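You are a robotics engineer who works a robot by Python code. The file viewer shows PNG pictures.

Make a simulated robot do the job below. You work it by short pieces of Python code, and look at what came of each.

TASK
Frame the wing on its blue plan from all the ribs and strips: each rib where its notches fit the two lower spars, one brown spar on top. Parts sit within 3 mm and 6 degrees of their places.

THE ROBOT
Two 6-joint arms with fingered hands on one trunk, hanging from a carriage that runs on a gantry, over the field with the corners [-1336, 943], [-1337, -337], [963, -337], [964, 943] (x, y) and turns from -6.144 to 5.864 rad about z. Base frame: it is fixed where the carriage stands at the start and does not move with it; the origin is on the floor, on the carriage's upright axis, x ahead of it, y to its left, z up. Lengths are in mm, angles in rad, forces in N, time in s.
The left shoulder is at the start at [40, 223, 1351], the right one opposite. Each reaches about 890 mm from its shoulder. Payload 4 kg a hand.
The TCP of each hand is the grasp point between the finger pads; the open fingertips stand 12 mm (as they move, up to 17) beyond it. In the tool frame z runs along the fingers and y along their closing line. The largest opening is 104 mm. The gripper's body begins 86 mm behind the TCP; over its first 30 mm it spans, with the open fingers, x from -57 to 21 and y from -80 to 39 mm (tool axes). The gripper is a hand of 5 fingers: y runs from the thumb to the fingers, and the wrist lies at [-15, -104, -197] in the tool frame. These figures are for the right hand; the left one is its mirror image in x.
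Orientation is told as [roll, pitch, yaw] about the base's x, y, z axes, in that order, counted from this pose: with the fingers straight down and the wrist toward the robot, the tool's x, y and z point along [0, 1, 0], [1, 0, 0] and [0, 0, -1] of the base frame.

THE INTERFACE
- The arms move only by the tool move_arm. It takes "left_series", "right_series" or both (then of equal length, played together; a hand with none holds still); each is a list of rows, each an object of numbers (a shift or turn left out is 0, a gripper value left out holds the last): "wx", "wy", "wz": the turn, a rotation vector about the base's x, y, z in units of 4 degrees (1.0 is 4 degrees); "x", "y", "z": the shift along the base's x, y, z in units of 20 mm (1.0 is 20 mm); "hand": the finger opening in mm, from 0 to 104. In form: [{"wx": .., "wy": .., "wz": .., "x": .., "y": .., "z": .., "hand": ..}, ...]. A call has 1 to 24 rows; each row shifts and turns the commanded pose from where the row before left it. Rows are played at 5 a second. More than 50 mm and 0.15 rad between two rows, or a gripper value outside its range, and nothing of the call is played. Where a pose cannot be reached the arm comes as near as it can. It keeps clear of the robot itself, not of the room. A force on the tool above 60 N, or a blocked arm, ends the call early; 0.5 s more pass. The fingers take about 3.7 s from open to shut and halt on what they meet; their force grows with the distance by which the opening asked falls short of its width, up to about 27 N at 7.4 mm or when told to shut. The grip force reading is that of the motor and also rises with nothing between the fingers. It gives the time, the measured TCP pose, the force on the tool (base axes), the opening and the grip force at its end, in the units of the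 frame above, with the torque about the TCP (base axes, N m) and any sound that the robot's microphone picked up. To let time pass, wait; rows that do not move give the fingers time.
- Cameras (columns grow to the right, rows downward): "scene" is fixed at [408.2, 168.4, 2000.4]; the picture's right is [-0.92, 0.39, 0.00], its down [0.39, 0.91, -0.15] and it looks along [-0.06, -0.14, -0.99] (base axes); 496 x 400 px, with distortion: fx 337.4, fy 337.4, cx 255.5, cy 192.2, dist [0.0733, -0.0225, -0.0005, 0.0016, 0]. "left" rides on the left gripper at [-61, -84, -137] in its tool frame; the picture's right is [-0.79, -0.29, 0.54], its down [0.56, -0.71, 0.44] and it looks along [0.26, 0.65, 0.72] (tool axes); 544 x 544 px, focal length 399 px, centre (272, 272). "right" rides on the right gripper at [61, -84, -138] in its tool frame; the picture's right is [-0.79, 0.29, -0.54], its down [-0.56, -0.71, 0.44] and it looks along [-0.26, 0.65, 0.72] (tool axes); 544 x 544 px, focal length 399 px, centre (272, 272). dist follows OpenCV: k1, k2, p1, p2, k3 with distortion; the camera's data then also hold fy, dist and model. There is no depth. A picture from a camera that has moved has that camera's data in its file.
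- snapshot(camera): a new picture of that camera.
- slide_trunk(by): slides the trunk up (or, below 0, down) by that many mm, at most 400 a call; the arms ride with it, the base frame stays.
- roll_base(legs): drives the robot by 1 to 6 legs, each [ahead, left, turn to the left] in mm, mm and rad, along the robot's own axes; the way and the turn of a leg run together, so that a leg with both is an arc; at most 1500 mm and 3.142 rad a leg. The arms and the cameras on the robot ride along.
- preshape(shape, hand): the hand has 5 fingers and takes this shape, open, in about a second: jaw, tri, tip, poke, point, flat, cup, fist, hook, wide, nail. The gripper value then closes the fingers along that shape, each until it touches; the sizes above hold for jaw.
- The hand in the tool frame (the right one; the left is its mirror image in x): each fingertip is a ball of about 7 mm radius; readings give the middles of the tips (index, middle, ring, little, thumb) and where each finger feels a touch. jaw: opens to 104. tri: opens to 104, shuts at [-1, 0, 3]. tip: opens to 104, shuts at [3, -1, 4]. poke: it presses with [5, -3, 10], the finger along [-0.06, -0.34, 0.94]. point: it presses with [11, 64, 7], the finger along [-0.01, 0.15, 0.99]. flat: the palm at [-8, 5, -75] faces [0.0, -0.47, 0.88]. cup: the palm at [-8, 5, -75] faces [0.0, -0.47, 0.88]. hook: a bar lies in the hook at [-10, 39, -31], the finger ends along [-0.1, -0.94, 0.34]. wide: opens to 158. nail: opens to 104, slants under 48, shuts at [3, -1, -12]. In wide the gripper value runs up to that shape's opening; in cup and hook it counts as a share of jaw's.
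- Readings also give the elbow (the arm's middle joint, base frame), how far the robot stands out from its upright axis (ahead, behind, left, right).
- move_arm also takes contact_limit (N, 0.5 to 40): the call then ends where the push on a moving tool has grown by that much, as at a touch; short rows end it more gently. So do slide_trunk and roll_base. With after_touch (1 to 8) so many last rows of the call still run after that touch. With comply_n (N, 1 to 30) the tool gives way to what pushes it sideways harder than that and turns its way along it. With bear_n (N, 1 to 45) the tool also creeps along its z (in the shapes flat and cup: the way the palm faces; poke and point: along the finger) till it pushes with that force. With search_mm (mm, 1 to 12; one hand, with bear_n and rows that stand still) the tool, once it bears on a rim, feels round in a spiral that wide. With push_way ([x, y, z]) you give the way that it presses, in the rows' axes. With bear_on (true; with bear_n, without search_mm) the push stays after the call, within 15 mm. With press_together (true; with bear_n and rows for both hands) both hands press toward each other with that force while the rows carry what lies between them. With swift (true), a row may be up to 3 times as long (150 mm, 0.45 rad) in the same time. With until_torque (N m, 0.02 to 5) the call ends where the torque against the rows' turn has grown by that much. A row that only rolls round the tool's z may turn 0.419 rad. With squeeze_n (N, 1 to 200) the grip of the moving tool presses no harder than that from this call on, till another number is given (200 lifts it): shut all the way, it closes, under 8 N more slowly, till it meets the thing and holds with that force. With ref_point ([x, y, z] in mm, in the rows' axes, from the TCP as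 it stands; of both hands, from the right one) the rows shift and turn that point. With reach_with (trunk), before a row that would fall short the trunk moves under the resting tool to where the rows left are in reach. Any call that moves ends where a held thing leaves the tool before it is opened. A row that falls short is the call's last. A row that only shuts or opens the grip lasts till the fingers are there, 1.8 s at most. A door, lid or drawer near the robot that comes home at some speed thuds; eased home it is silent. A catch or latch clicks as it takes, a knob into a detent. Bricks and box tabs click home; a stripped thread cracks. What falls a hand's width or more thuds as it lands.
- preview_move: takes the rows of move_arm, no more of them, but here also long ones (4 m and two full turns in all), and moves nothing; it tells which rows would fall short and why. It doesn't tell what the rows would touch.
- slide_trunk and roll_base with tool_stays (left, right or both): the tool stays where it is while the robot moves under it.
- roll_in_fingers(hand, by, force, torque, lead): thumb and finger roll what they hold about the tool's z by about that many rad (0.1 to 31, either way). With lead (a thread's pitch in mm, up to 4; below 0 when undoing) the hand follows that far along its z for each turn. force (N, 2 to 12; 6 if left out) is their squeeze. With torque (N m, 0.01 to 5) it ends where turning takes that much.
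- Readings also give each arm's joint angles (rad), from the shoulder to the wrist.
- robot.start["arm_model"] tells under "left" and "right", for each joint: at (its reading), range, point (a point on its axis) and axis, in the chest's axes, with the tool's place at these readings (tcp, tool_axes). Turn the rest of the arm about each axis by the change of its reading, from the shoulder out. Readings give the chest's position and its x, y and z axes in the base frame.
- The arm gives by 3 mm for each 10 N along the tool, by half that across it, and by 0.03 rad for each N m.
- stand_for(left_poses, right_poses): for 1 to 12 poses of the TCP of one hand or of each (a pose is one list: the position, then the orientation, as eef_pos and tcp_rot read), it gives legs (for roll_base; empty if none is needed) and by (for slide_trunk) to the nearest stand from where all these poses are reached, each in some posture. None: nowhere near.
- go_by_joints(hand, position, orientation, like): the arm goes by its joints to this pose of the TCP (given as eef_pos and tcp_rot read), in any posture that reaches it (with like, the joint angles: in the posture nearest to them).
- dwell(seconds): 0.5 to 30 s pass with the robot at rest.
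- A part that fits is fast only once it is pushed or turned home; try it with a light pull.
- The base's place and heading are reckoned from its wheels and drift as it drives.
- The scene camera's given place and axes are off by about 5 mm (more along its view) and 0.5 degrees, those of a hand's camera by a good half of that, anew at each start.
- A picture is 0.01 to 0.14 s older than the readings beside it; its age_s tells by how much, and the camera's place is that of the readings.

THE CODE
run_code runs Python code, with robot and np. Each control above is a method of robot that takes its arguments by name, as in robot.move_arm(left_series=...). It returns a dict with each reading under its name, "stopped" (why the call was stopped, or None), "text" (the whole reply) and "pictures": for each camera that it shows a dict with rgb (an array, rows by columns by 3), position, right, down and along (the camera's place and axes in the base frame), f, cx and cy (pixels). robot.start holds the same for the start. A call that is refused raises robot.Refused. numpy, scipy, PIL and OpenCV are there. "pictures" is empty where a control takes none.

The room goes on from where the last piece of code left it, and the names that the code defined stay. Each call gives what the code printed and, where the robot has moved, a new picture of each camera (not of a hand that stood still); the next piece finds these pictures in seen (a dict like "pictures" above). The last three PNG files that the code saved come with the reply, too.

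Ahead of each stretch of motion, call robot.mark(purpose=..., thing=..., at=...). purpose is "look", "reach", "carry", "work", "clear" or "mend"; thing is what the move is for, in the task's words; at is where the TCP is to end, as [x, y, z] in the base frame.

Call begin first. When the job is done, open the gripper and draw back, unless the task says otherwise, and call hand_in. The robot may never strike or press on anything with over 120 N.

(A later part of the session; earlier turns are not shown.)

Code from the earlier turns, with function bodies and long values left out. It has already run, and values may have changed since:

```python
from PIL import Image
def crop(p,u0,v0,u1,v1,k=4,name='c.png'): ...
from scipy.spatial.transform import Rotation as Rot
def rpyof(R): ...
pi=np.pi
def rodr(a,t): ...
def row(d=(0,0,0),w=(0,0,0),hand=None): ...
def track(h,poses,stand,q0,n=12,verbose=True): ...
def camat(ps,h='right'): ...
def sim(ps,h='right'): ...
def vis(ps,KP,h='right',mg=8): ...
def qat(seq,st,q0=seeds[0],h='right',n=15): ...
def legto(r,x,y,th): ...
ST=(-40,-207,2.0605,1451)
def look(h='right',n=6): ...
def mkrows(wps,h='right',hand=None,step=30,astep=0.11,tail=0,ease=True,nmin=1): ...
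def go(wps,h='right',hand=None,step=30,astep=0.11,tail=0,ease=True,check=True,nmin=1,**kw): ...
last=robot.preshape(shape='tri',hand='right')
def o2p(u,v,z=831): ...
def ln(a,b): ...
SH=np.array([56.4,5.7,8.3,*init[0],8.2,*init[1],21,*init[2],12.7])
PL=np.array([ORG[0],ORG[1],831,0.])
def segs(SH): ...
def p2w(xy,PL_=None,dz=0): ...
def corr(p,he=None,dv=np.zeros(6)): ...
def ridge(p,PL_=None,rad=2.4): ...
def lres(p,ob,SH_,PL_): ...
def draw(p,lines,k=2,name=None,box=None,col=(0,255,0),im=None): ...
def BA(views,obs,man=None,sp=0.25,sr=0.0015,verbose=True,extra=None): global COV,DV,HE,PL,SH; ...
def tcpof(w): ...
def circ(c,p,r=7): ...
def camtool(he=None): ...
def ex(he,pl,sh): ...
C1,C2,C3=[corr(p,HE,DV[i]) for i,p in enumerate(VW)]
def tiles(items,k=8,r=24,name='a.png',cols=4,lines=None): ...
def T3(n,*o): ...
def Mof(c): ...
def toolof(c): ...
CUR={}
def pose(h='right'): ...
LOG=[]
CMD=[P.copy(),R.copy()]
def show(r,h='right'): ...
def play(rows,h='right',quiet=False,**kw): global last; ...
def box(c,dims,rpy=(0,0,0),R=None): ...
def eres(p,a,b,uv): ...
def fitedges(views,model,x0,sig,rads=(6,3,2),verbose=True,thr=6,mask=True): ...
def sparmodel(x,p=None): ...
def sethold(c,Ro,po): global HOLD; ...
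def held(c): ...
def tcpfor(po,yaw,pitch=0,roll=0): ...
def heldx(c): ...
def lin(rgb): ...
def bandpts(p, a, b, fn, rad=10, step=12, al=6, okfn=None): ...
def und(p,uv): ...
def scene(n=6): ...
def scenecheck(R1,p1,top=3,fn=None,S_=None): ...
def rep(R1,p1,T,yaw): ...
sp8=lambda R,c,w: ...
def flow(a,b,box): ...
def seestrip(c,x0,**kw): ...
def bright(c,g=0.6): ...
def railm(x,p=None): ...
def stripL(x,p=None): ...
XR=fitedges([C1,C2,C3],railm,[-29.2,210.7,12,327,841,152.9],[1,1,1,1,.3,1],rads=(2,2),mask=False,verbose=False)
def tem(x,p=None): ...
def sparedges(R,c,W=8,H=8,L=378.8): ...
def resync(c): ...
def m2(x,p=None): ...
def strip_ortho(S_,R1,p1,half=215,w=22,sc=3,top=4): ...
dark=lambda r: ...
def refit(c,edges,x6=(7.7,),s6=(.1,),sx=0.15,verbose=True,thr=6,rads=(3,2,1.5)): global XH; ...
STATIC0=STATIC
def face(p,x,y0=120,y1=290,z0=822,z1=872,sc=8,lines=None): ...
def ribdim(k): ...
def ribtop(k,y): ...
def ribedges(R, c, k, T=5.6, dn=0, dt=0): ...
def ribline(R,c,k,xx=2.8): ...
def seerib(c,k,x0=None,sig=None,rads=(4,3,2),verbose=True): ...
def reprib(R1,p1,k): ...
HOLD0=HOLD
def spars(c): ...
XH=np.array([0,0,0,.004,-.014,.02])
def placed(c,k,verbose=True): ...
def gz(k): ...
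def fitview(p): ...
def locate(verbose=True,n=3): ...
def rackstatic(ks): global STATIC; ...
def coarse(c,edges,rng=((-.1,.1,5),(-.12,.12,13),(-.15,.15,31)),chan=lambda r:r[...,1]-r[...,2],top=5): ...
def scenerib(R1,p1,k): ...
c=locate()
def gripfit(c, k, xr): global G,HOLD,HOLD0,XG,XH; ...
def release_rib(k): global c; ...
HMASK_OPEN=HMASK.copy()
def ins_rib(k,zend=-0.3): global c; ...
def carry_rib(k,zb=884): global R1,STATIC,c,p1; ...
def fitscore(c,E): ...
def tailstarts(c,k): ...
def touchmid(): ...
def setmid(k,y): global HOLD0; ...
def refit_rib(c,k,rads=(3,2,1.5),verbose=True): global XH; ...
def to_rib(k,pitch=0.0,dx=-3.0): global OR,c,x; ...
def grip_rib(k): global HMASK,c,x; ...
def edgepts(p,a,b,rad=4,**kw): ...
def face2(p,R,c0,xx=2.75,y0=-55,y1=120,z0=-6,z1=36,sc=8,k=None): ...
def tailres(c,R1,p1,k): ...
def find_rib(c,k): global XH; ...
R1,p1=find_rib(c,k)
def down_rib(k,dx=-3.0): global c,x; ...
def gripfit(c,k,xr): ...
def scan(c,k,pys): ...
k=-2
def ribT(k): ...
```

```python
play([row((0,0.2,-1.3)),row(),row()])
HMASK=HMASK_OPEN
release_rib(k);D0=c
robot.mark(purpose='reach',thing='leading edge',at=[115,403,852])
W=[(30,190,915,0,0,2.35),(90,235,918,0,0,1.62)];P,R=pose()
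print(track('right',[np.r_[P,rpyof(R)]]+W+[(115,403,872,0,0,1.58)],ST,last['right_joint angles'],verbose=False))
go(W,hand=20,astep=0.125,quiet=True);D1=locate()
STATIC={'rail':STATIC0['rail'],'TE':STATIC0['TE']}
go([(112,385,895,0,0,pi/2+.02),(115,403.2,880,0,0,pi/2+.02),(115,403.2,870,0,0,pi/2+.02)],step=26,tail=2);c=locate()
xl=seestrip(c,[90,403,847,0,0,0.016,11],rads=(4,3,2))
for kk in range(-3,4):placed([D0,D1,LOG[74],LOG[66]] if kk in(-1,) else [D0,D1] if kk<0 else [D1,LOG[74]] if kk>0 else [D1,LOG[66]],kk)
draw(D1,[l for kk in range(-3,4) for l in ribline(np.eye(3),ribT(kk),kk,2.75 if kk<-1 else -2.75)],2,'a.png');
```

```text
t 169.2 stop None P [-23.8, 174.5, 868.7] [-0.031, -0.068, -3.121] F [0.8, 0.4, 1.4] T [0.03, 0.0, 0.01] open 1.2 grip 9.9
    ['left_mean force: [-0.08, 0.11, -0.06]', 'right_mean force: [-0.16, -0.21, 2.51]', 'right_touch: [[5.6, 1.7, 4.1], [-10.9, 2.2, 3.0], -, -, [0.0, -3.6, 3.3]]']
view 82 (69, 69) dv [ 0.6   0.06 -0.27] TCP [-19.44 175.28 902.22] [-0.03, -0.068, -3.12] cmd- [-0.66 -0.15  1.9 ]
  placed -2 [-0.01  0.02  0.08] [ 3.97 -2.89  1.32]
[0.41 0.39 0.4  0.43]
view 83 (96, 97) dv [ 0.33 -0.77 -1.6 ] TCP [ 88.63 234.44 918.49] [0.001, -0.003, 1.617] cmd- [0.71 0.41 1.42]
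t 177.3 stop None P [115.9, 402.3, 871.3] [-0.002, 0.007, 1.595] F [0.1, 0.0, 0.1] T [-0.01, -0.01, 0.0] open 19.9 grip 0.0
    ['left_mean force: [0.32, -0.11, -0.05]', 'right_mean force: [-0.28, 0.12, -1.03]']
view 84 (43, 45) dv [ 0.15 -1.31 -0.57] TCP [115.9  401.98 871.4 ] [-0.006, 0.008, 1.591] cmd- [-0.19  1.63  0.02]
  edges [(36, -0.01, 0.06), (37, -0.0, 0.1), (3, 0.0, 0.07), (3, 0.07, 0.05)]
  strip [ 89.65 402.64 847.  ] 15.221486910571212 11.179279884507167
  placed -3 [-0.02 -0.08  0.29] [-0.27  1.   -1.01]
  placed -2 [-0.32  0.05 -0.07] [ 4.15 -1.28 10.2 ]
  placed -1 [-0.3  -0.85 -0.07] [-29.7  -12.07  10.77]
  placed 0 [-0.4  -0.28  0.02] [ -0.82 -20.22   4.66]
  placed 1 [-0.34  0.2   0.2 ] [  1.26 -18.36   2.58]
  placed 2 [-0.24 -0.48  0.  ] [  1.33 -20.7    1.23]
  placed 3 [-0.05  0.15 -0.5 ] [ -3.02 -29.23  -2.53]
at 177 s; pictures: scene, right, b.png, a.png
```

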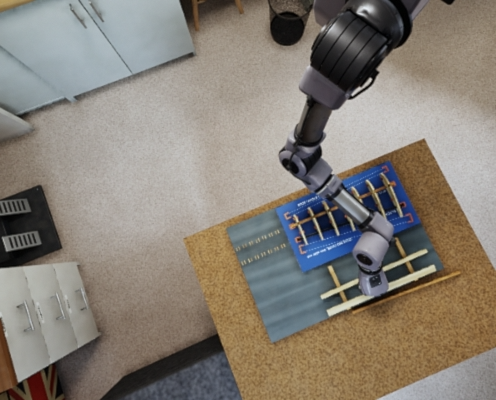

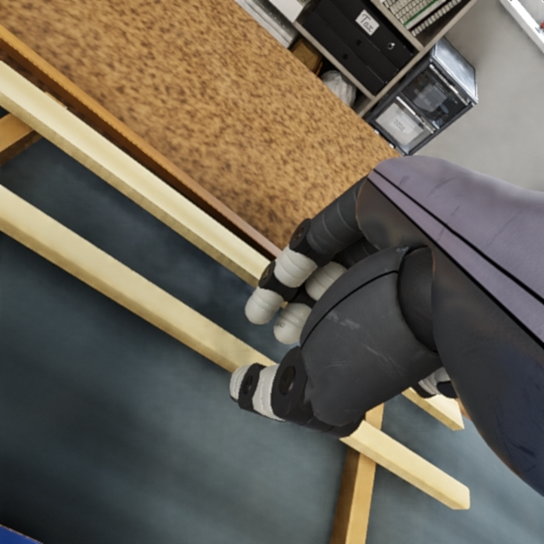

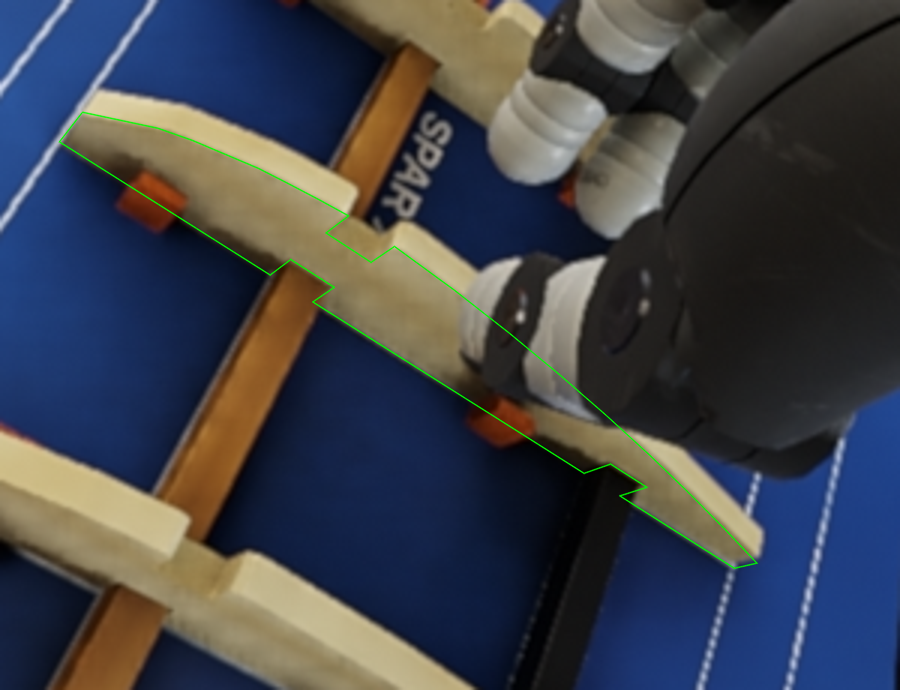

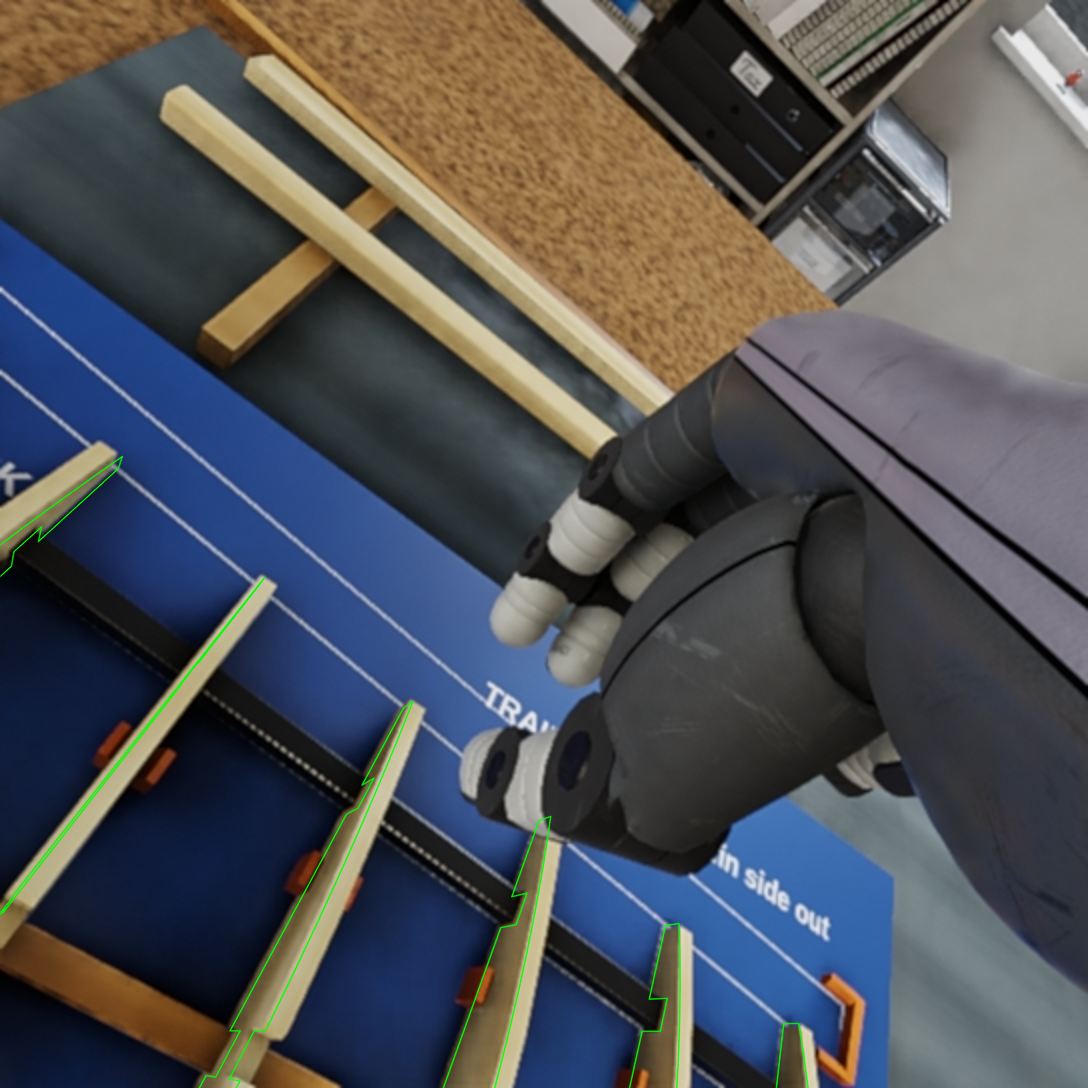

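```python
o=(0,-0.02,pi/2+.025)
def smooth_pose(c,off=(0,0.6,0.4),w=0.6):
    CUR['right']=(last,w*(CMD[0]-off)+(1-w)*c['P'],c['R'])
smooth_pose(c)
go([(115,402.7,864,*o),(115,402.7,852.5,*o)],step=4.5,ease=False,tail=1,contact_limit=5)
c=locate();xl=seestrip(c,xl,rads=(3,2));assert abs(c['P'][2]-852.5)<1.2
play([row(hand=0)],squeeze_n=12)
HMASK=HMASK_OPEN
c=locate()
def gripstrip(c,xb,edges,w,zc):
    global HOLD0,XH
    best=None
    for yw in(-.06,-.04,-.02,0,.02,.04):
        def ps(x):return Rot.from_euler('xyz',[0,x[3],x[4]]).as_matrix(),np.array([x[0],x[1],zc+x[2]])
        x=fitedges([c],lambda x,p:edges(*ps(x),x[5]),[xb[0]+.3,c['P'][1]+.4-(c['P'][0]-xb[0])*(xb[5]+yw),0.15,0,xb[5]+yw,w],[.25,2,.2,.002,.03,.1],rads=(5,3,2),verbose=False)
        s=fitscore(c,edges(*ps(x),x[5]))
        if best is None or s>best[0]:best=(s,x,ps(x))
    print('  grip',round(best[0]),best[1][:3],best[1][3:5]*1e3,best[1][5]);sethold(c,*best[2]);HOLD0=HOLD;XH=np.zeros(6);print('  seat',HOLD[1]);return best[1][5]
wl=gripstrip(c,xl,sp8,xl[6],847)
LE=p2w([0,SH[9]],dz=6)[0];YL=PL[3]+np.arctan(SH[10])
robot.mark(purpose='carry',thing='leading edge',at=tcpfor(LE,YL)[:3].tolist())
P,R=pose();go([P+[0,-3,40]],step=10,ease=False)
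c=locate()
def findstrip(c,edges,w,thr=6):
    global XH
    x0=XH.copy();out=[]
    for dp,dy in((0,0),(-.02,0),(-.02,.02),(-.04,.02),(0,.02),(0,-.02),(-.04,0),(.02,0),(-.06,.03)):
        XH=x0+[0,0,0,0,dp,dy];R1,p1=refit(c,edges,x6=(w,),rads=(6,4,2.5,1.5),verbose=False,thr=thr)
        E=edges(R1,p1,w);out.append((fitscore(c,E[:2])+4*fitscore(c,E[2:4]),XH.copy()))
    s,XH=max(out,key=lambda o:o[0]);print('  ',[round(o[0]) for o in out]);return refit(c,edges,x6=(w,),rads=(2,1.5),thr=thr)
R1,p1=findstrip(c,sp8,wl);rep(R1,p1,LE,0)
draw(c,sp8(R1,p1,wl),2,'a.png');
```

```text
t 178.7 stop None P [115.6, 402.2, 853.0] [0.004, -0.025, 1.593] F [-0.4, -0.7, 0.3] T [-0.01, 0.01, 0.0] open 19.9 grip 0.1
view 85 (36, 37) dv [-0.25  0.33 -0.49] TCP [115.83 402.35 853.12] [0.004, -0.026, 1.594] cmd- [-0.9   1.37 -0.38]
  edges [(37, -0.02, 0.07), (38, -0.02, 0.09), (3, -0.03, 0.03), (3, 0.05, 0.03)]
  strip [ 89.8  402.57 847.  ] 16.315245472077816 11.081212596956291
t 180.2 stop None P [115.6, 402.2, 852.9] [0.004, -0.025, 1.593] F [0.5, 0.8, -0.2] T [0.03, 0.0, 0.03] open 8.2 grip 11.6
    ['left_mean force: [0.15, 0.01, 0.0]', 'right_mean force: [0.1, -0.05, 0.07]', 'right_touch: [[7.0, 6.0, 3.1], [-10.3, 6.4, 2.9], -, -, [0.0, -5.8, 2.9]]']
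view 86 (36, 37) dv [-0.39  0.38 -0.38] TCP [115.81 402.46 852.88] [0.004, -0.026, 1.594] cmd- [-0.89  1.26 -0.13]
  grip 81 [ 90.14 402.86   0.19] [-1.4   3.47] 11.113326405139242
  seat [25.63  0.84  5.8 ]
t 181.7 stop None P [115.4, 400.6, 891.1] [0.005, -0.027, 1.594] F [0.3, 0.2, 0.1] T [0.0, -0.02, -0.02] open 7.4 grip 12.1
    ['right_touch: [[6.8, 5.6, 3.4], [-10.1, 5.6, 2.9], -, -, [-1.3, -6.4, 2.8]]']
view 87 (41, 43) dv [-0.19 -0.69 -0.7 ] TCP [116.   399.74 891.39] [0.003, -0.025, 1.593] cmd- [-1.07  0.97  1.35]
   [97, 97, 97, 97, 97, 97, 97, 97, 97]
  edges [(38, -0.01, 0.07), (38, -0.0, 0.04), (3, -0.09, 0.06), (3, 0.1, 0.18)]
  in-hand shift [0.01 0.04 0.02] [  0.01 -15.47 -10.04] [11.09]
  off [  3.73 287.42  36.43] rpy [ -0.14 -17.61  12.5 ]
at 182 s; pictures: scene, right, a.png
```

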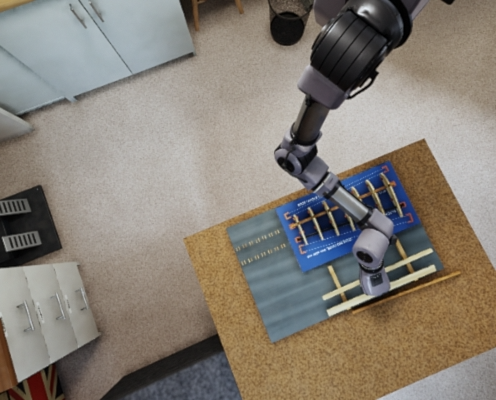

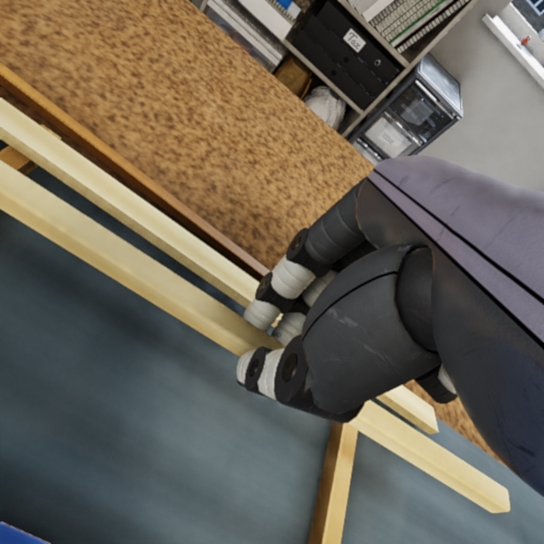

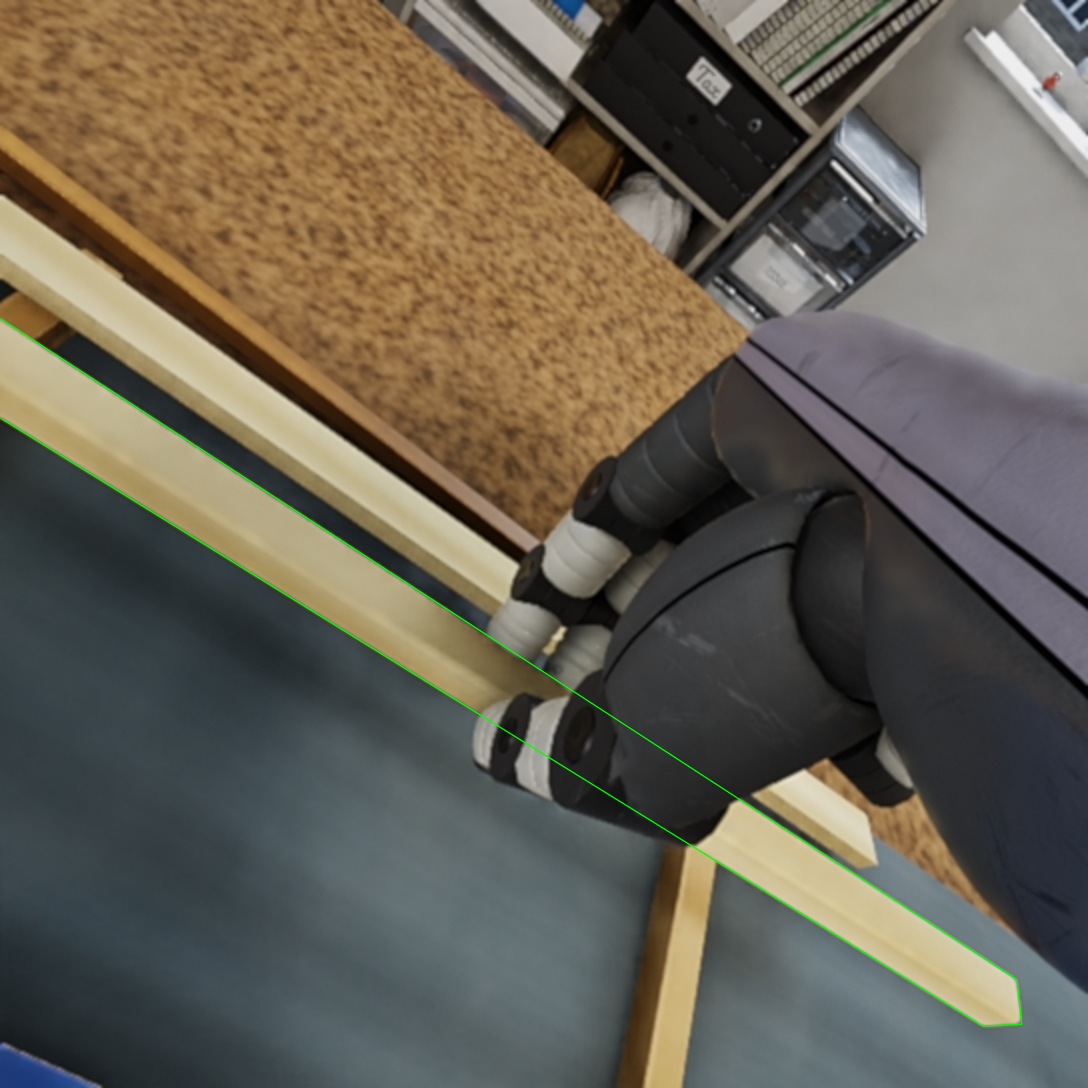

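```python
t=tcpfor(LE+[0,-2.5,10],YL);P,R=pose()
W=[np.r_[P+[0,-30,8],t[3:]],np.r_[t[0],t[1]+22,899,t[3:]],np.r_[t[0],t[1]-1,885,t[3:]],np.r_[t[0],t[1]-1,873,t[3:]],t]
m=track('right',[np.r_[P,rpyof(R)]]+W+[tcpfor(LE,YL)],ST,last['right_joint angles'],verbose=False);print(m);assert m.min()>0.05
go(W[:-1],step=24,quiet=True)
STATIC={}
c=locate();R1,p1=findstrip(c,sp8,wl);rep(R1,p1,LE,YL)
pale=lambda r:lin(r)@[0.45,0,-0.3]
scenecheck(R1,p1,top=5,fn=lambda r:r.astype(float)@[0.41,0,-1]);scenecheck(R1,p1,top=5,fn=pale)
draw(c,sp8(R1,p1,wl)+[p2w(s) for s in segs(SH)[6:8]],2,'a.png');
```

```text
[0.44 0.44 0.33 0.29 0.27 0.26 0.25]
view 88 (110, 110) dv [-0.08 -0.13 -1.05] TCP [110.93 109.59 874.05] [0.018, -0.026, 1.633] cmd- [0.35 1.12 0.31]
   [95, 95, 95, 95, 95, 95, 95, 95, 44]
  edges [(38, -0.03, 0.11), (38, 0.02, 0.09), (3, -0.03, 0.07), (3, -0.12, 0.11)]
  in-hand shift [0.02 0.03 0.03] [  0.08 -15.34 -10.53] [11.18]
  off [-1.6  -3.7  19.46] rpy [ 0.54 -2.59  4.9 ]
  scene: dyaw -18.1 mrad, dy 7.61 17 sd 2.17
  scene: dyaw -1.3 mrad, dy -0.48 17 sd 0.21
at 185 s; pictures: scene, right, a.png
```

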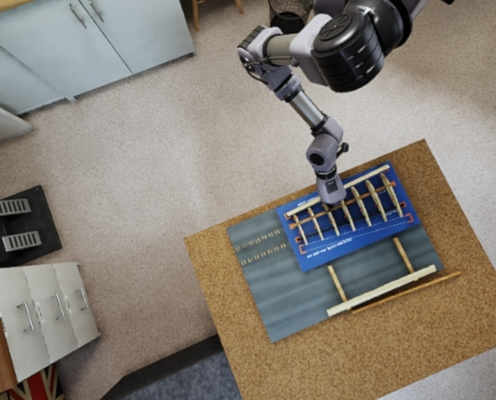

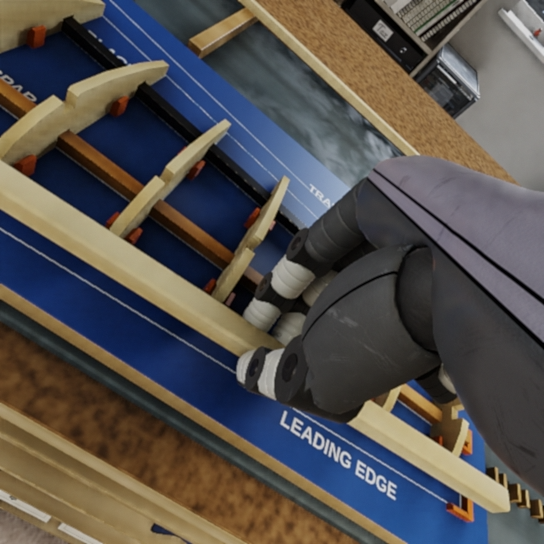

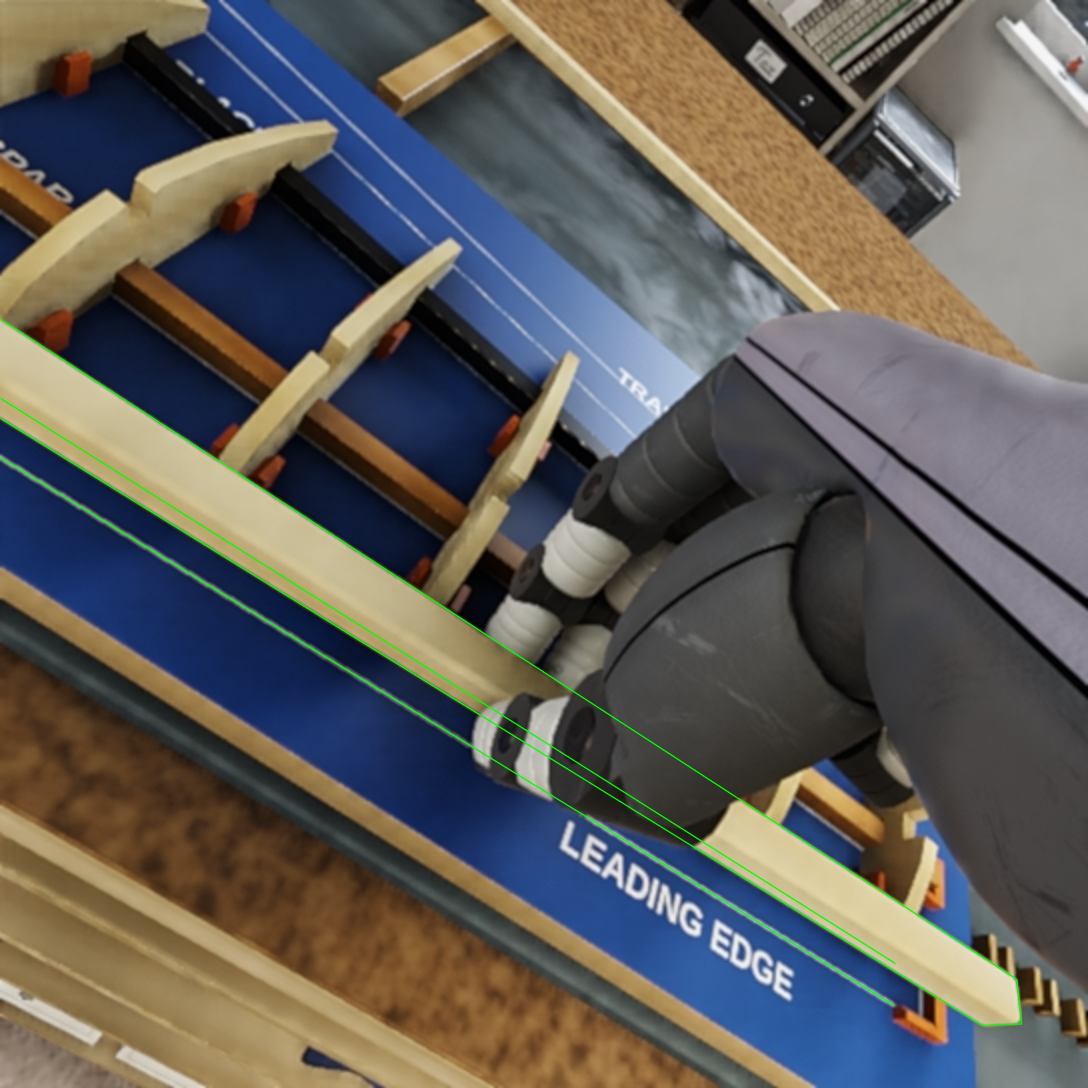

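```python
smooth_pose(c,(0.3,0.7,0.0),0.5)
go([tcpfor(LE+[0,-1.5,15],YL),tcpfor(LE+[0,-1.0,7.3],YL)],step=3.3,ease=False,tail=2,contact_limit=5)
c=locate();R1,p1=refit(c,sp8,x6=(wl,),rads=(3,2,1.5));rep(R1,p1,LE,YL);scenecheck(R1,p1,top=5,fn=pale);
```

```text
t 186.3 stop None P [112.3, 112.7, 861.1] [0.026, -0.027, 1.625] F [0.1, 0.0, -0.3] T [-0.02, 0.0, -0.01] open 7.4 grip 12.1
    ['left_mean force: [0.26, 0.57, 0.14]', 'right_mean force: [0.04, 0.28, -0.24]', 'right_touch: [[5.3, 6.3, 3.4], [-10.0, 6.2, 3.1], -, -, [-0.8, -5.7, 3.7]]']
view 89 (72, 72) dv [ 0.54 -0.81 -1.34] TCP [112.5 112.6 861.3] [0.026, -0.028, 1.624] cmd- [0.2  0.55 0.67]
  edges [(38, -0.04, 0.15), (38, 0.01, 0.07), (3, -0.1, 0.04), (3, 0.03, 0.08)]
  in-hand shift [0.03 0.03 0.04] [  0.08 -15.39 -10.44] [11.18]
  off [ 0.07 -0.54  6.92] rpy [ 2.33  5.54 -3.61]
  scene: dyaw -1.3 mrad, dy -0.19 17 sd 0.21
at 186 s; pictures: scene, right
```

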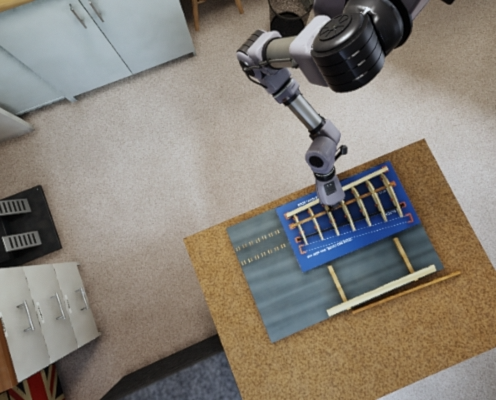

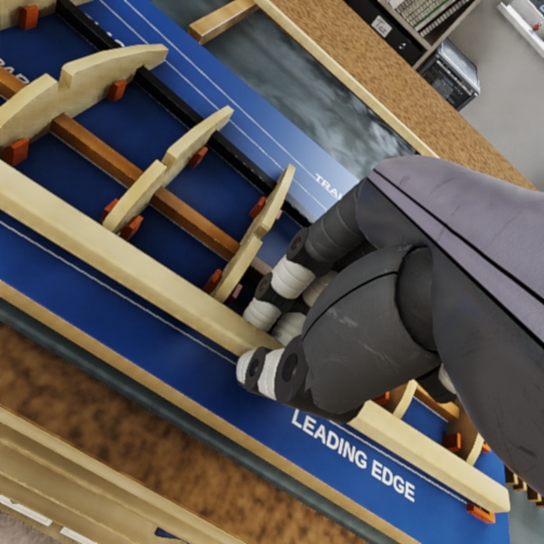

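```python
play([row((0,0.2,-1.2),(0,-0.003,0.003)),row((0,0,-1.6)),row((0,0,-1.5)),row((0,0,-1.2)),row(),row()],contact_limit=4)
c=locate();reprs=held(c);rep(*reprs,LE,YL);R1,p1=refit(c,sp8,x6=(wl,),rads=(3,2,1.5));rep(R1,p1,LE,YL);scenecheck(R1,p1,top=5,fn=pale);
if last['stopped']:resync(c)
```

```text
t 187.7 stop None P [111.3, 112.8, 857.1] [0.023, -0.024, 1.629] F [-0.2, -0.2, -0.6] T [-0.01, 0.01, 0.01] open 7.4 grip 12.1
    ['left_mean force: [0.39, 0.08, -0.19]', 'right_mean force: [-0.25, 0.23, -0.46]', 'right_touch: [[6.2, 5.5, 4.1], [-9.9, 6.0, 3.2], -, -, [-1.4, -5.3, 3.4]]']
view 90 (0, 0) dv [-0.3 -0.3 -0.6] TCP [113.37 112.22 856.23] [0.02, -0.026, 1.628] cmd- [-0.68  1.13  0.25]
  off [ 0.95 -1.08  1.68] rpy [-0.03 -0.64  0.45]
  edges [(38, -0.04, 0.23), (38, -0.02, 0.1), (3, -0.05, 0.05), (3, -0.06, 0.12)]
  in-hand shift [0.02 0.04 0.02] [  0.04 -15.59 -10.45] [11.13]
  off [ 0.97 -1.07  1.69] rpy [ 0.01 -0.85  0.46]
  scene: dyaw -0.1 mrad, dy 0.53 17 sd 0.21
at 188 s; pictures: scene, right
```

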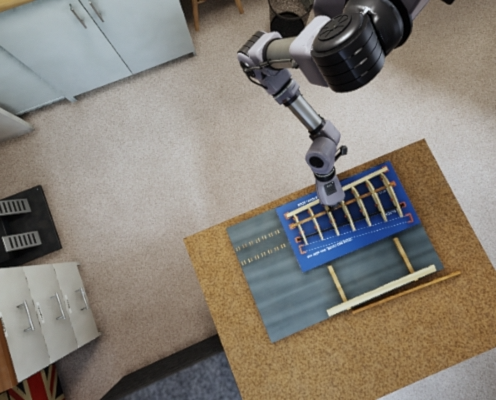

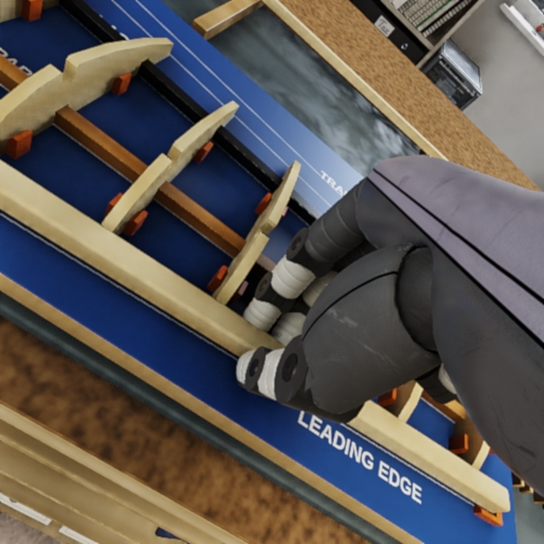

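```python
robot.mark(purpose='clear',thing='leading edge',at=[112,113,895])
play([row(hand=17)])
play([row((0,0,5)),row((0,0,14)),row((0,3,20))],quiet=True)
c=locate()
x=fitedges([c],sparmodel,np.r_[LE,0,0,YL,wl],[3,3,.01,1e-4,1e-5,.02,.2],rads=(3,2,1.5));print('LE',x[:3]-LE,(x[5]-YL)*1e3,x[6])
scenecheck(rodr([0,0,1],YL),LE,top=5,fn=pale)
draw(c,box(LE,(380,11.4,11.4),(0,0,YL)),2,'a.png');D2=c
```

```text
t 189.2 stop None P [111.4, 112.7, 857.1] [0.023, -0.024, 1.629] F [-0.2, 0.3, 0.6] T [0.01, -0.03, -0.04] open 15.9 grip 0.2
    ['left_mean force: [-0.25, -0.15, -0.02]', 'right_mean force: [0.07, 0.18, -0.09]']
view 91 (70, 70) dv [ 0.03 -0.62 -0.92] TCP [112.33 114.42 895.72] [0.022, -0.025, 1.629] cmd- [ 0.36  1.93 -0.24]
  edges [(39, -0.05, 0.31), (47, 0.07, 0.2), (3, 0.12, 0.05), (3, -1.14, 0.11)]
LE [-0.24 -0.76  0.  ] 0.3629999872132514 11.857576493825189
  scene: dyaw 1.1 mrad, dy -0.59 17 sd 0.23
at 190 s; pictures: scene, right, a.png
```

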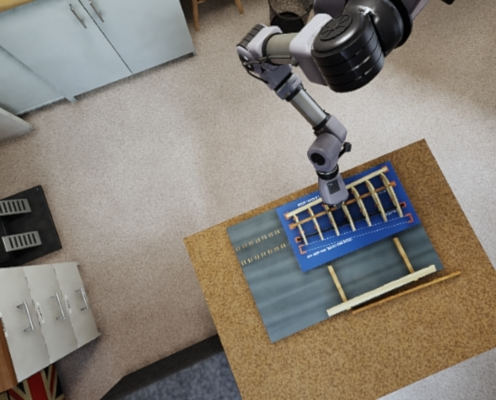

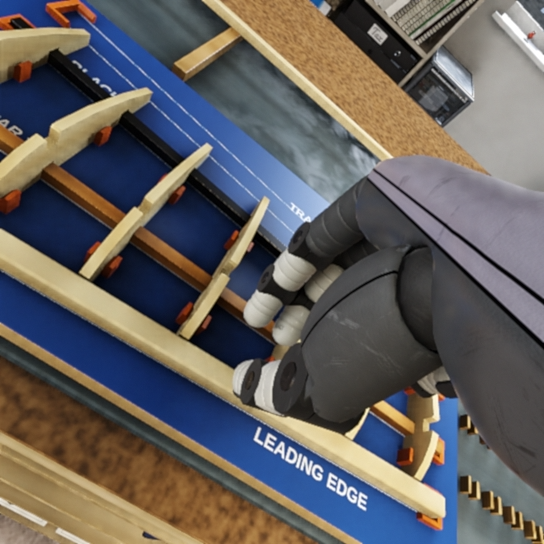

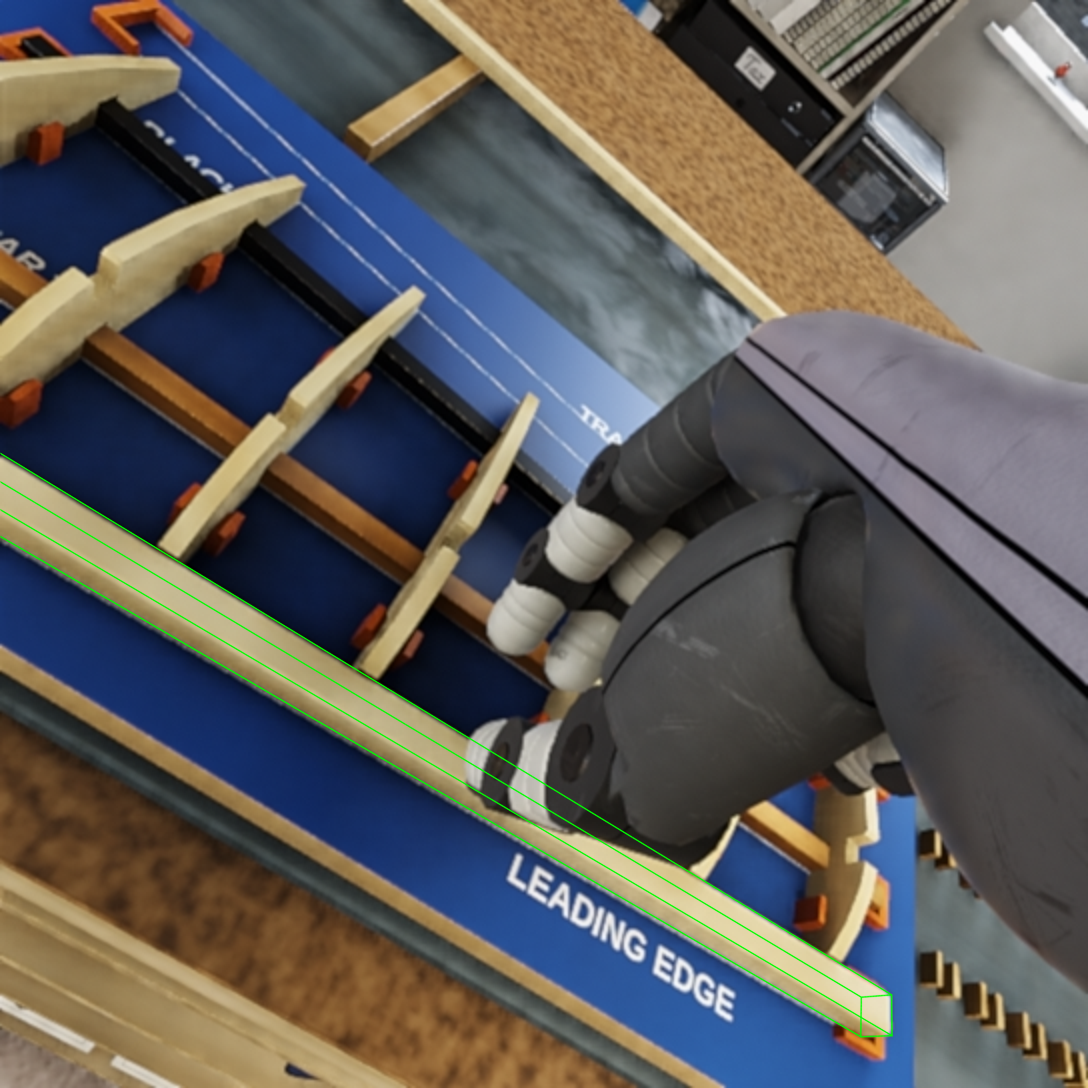

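```python
robot.mark(purpose='reach',thing='trailing edge',at=[106,458.7,849])
o=(0,0.02,pi/2+.01);P,R=pose()
W=[(110,150,902,*o),(106,435,890,*o),(106,458.6,878,*o),(106,458.6,866,*o)]
print(track('right',[np.r_[P,rpyof(R)]]+W+[(106,458,848,*o)],ST,last['right_joint angles'],verbose=False))
STATIC={'rail':STATIC0['rail']+[np.array([(XR[1]+s*XR[2]/2,340,XR[4]),(XR[1]+s*XR[2]/2,412,XR[4])]) for s in(-1,1)],'TE':STATIC0['TE']}
go(W,hand=28,step=28,tail=2);c=locate()
def teedges(R,c0,h1=7.5,h2=2.2,W=20,L=378.8):
    h=L/2;w=W/2
    E=[((-h,w,h2),(h,w,h2)),((-h,-w,0),(h,-w,0)),((h,-w,h1),(h,w,h2)),((h,-w,0),(h,-w,h1)),((-h,-w,h1),(-h,w,h2)),((-h,-w,h1),(h,-w,h1))]
    return [np.array(e)@R.T+c0 for e in E]
tm_=lambda x,p=None:teedges(rodr([0,0,1],x[3]),x[:3],*x[4:])
XTE=fitedges([C1,C2,C3,LOG[83],c],tm_,[89.8,458.8,841,0,8,2.3,20,378.8],[1,1,.3,.005,1,1,.3,1],rads=(3,2,1.5));print(XTE)
draw(c,tm_(XTE),2,'a.png');crop(c,430,430,544,544,7,'b.png');
```

```text
[0.29 0.29 0.39 0.43 0.41 0.38]
t 193.8 stop None P [105.0, 459.1, 864.0] [-0.001, 0.016, 1.582] F [0.0, -0.3, -0.6] T [0.05, 0.0, 0.0] open 27.4 grip 0.1
    ['left_mean force: [-0.19, -0.2, 0.0]', 'right_mean force: [0.44, 0.11, -0.56]']
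view 92 (52, 52) dv [-0.71 -0.94 -0.74] TCP [105.57 458.38 864.93] [-0.001, 0.016, 1.582] cmd- [0.8  2.15 0.83]
  edges [(23, -0.81, 0.25), (22, -0.46, 0.21), (4, 0.55, 0.11), (3, -0.02, 0.03), (4, -0.01, 0.08), (15, -0.49, 0.59)]
  edges [(34, -0.39, 0.17), (35, -0.01, 0.12), (4, 0.1, 0.21), (35, -0.06, 0.09)]
  edges [(43, 0.07, 0.16), (42, 0.17, 0.1), (4, 0.26, 0.19), (42, 0.16, 0.04)]
  edges [(43, -0.02, 0.15), (42, -0.13, 0.1), (4, -0.89, 0.17), (42, -0.13, 0.04)]
  edges [(38, 0.14, 0.12), (41, 0.11, 0.1), (4, -0.37, 0.19), (3, -0.24, 0.11), (37, -0.03, 0.11)]
[ 89.77 458.69 841.02  -0.     8.19   3.63  20.19 379.66]
at 194 s; pictures: scene, right, a.png, b.png
```

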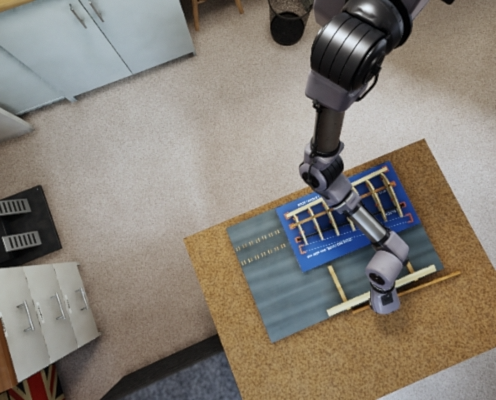

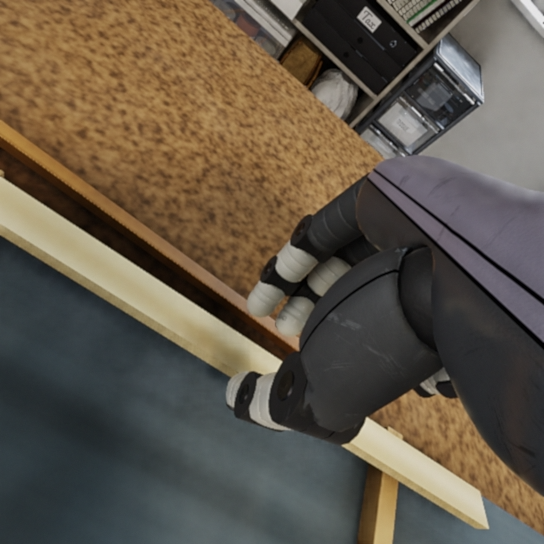

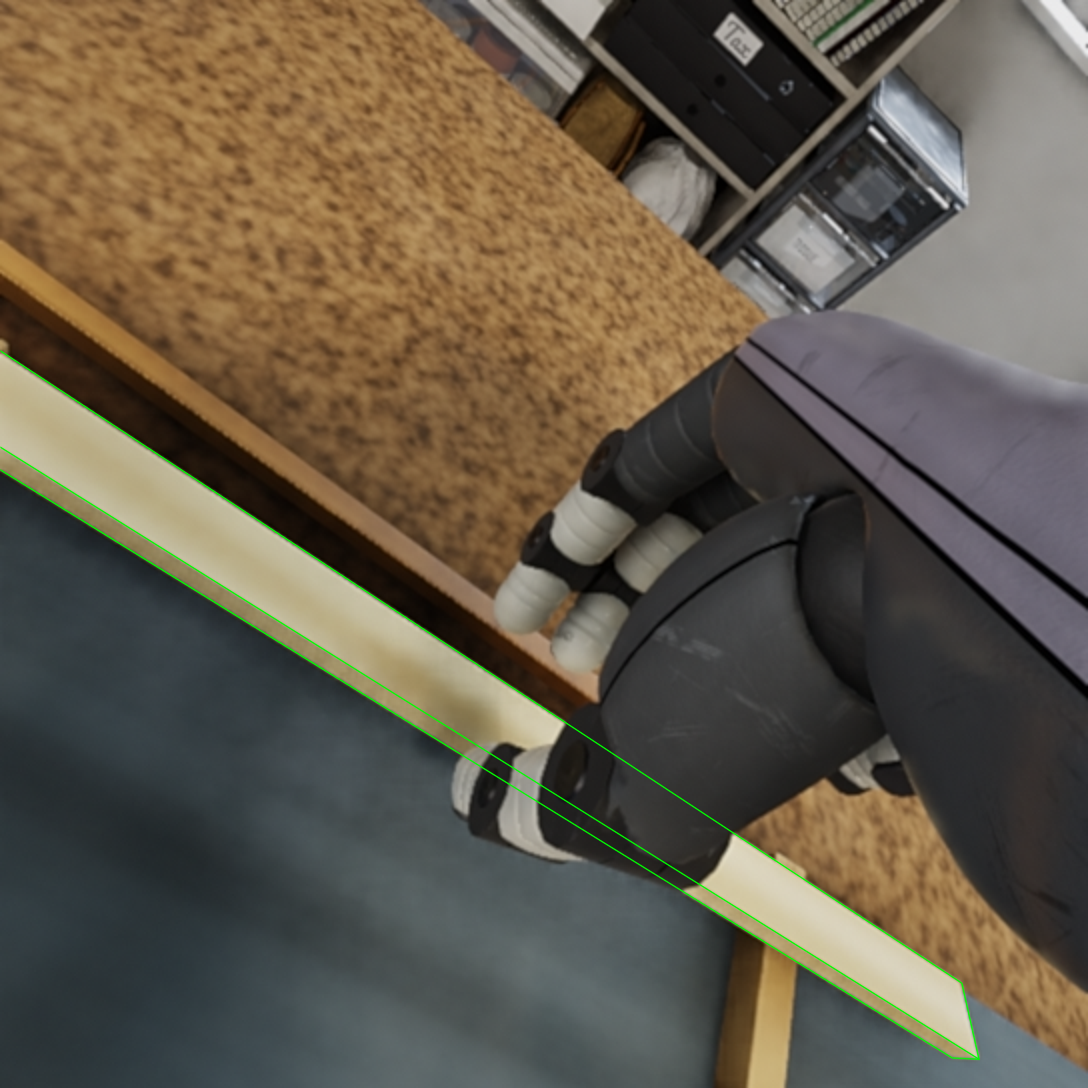

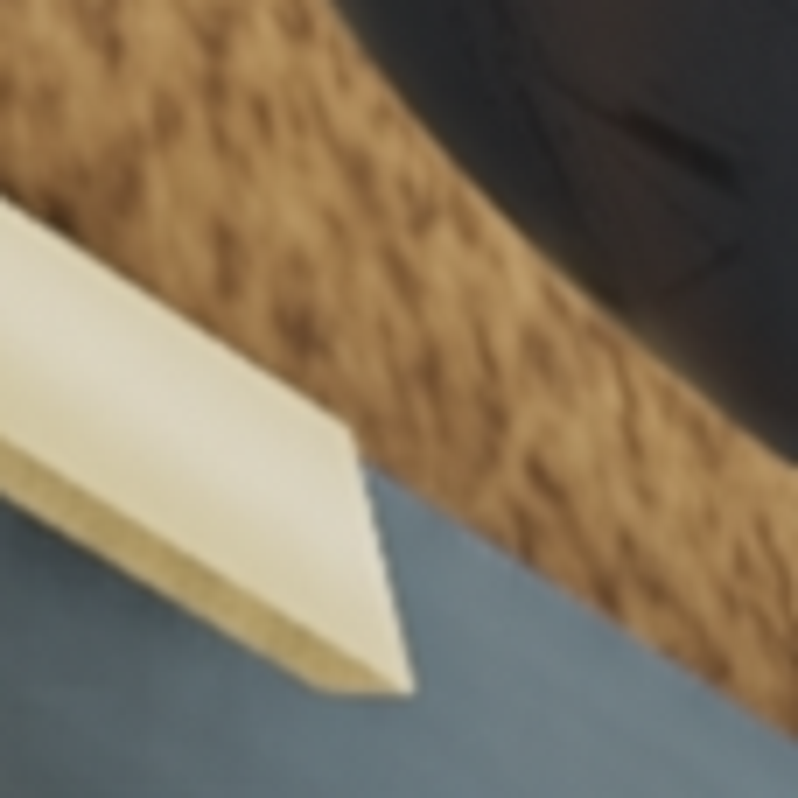

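```python
smooth_pose(c,(0,1.3,0.2),0.6)
go([(106,458.2,860,*o),(106,458.2,848.8,*o)],step=4.5,ease=False,tail=1,contact_limit=5)
c=locate();assert abs(c['P'][2]-848.8)<1.2
STATIC.pop('TE')
play([row(hand=0)],squeeze_n=10)
te=lambda R,c0,w:teedges(R,c0,8.1,3.6,w,379.2)
c=locate();wt=gripstrip(c,[89.77,458.7,841,0,0,0],te,20.15,841)
TE=p2w([0,SH[6]])[0];YT=PL[3]+np.arctan(SH[7])
assert last['right_finger_force']>6 and all(last['right_touch'][i] for i in(0,1,4))
robot.mark(purpose='carry',thing='trailing edge',at=tcpfor(TE+[0,0,4],YT)[:3].tolist())
P,R=pose();go([P+[0,-2,24]],step=8,ease=False)
c=locate();R1,p1=findstrip(c,te,wt);rep(R1,p1,TE,0)
draw(c,te(R1,p1,wt),2,'a.png');
```

```text
t 195.0 stop None P [104.5, 460.6, 850.1] [-0.001, 0.016, 1.582] F [0.4, 0.5, -0.1] T [0.03, -0.03, -0.04] open 27.4 grip 0.1
view 93 (50, 50) dv [-0.24 -0.75 -0.91] TCP [105.27 458.64 850.31] [-0.001, 0.018, 1.582] cmd- [ 1.05  1.2  -1.06]
Traceback (most recent call last):
  File "code106", line 4, in <module>
    c=locate();assert abs(c['P'][2]-848.8)<1.2
                      ^^^^^^^^^^^^^^^^^^^^^^^^
AssertionError
at 195 s; pictures: scene, right
```

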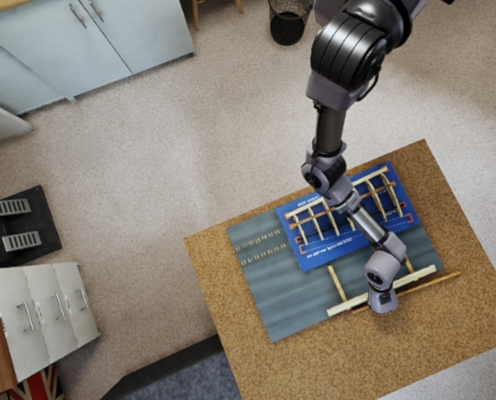

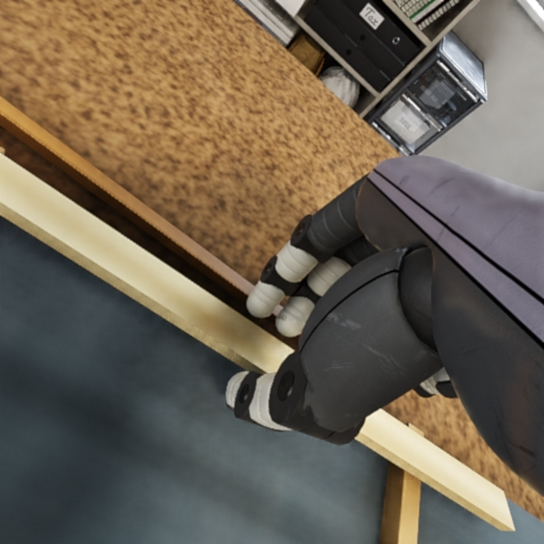

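```python
import inspect
print(pose(), CMD)
print(SH, XTE, PL)
```

```text
(array([105.27, 458.64, 850.31]), array([[-1.  , -0.01,  0.  ],
       [-0.01,  1.  , -0.02],
       [-0.  , -0.02, -1.  ]])) [array([106.32, 459.84, 849.25]), array([[-1.  , -0.01, -0.  ],
       [-0.01,  1.  , -0.02],
       [ 0.  , -0.02, -1.  ]])]
[ 55.     4.53   8.01  63.1   -0.08   8.   103.82  -0.11  20.   -47.08
   0.05  11.98] [ 89.77 458.69 841.02  -0.     8.19   3.63  20.19 379.66] [ 86.66 159.59 842.83  -0.  ]
at 195 s; pictures: none, as the robot has not moved
```

```python
c=locate()
from PIL import Image
Image.fromarray(c['rgb'].astype(np.uint8)).resize((1088,1088),Image.LANCZOS).save('h.png')
S=scene(); Image.fromarray(S['rgb'].astype(np.uint8)).resize((1488,1200),Image.LANCZOS).save('s.png')
print(last['text'])
```

```text
view 94 (50, 50) dv [-0.25 -0.76 -0.92] TCP [105.26 458.64 850.32] [-0.001, 0.018, 1.582] cmd- [ 1.05  1.2  -1.06]
clock: 195.0
left_eef_pos: [-668.3, -54.8, 1081.6]
left_tcp_rot: [-0.003, 0.001, 2.057]
left_contact_force: [0.1, -0.1, -0.3]
left_torque: [0.0, -0.01, 0.01]
left_opening: 103.9
left_finger_force: 0.0
left_shape: jaw
left_fingertips: [[-11.0, 58.1, 3.1], [10.1, 58.7, 3.6], [31.5, 59.0, -0.3], [54.1, 54.6, -18.5], [0.8, -59.3, 2.3]]
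left_joint angles: [-0.569, 1.655, 0.0, 1.698, -1.817, 0.367, -2.789]
left_elbow: [-575.9, -399.8, 1457.4]
right_eef_pos: [104.5, 460.6, 850.1]
right_tcp_rot: [-0.001, 0.016, 1.582]
right_contact_force: [0.4, 0.5, -0.1]
right_torque: [0.03, -0.03, -0.04]
right_opening: 27.4
right_finger_force: 0.1
right_shape: tri
right_fingertips: [[7.2, 21.3, 3.9], [-10.4, 20.7, 4.3], [-26.0, -6.6, -55.7], [-41.6, -8.5, -62.4], [0.1, -21.7, 3.0]]
right_joint angles: [0.199, 0.253, 0.0, 1.124, -0.054, -0.764, 0.529]
right_elbow: [170.4, 56.5, 1129.5]
right joints allow a turn about the tool's z of: [1.396, -1.222]
trunk travel left (down, up): [-784.0, 16.0]
robot x, y, heading: [-40.1, -206.7, 2.063]
stands out: [573.0, 94.0, 634.0, 509.0]
chest position: [-39.9, -207.2, 1451.1]
chest axes: [[-0.4702, 0.8825, 0.0001], [-0.8825, -0.4702, 0.0], [0.0001, -0.0001, 1.0]]
at 195 s; pictures: h.png, s.png
```

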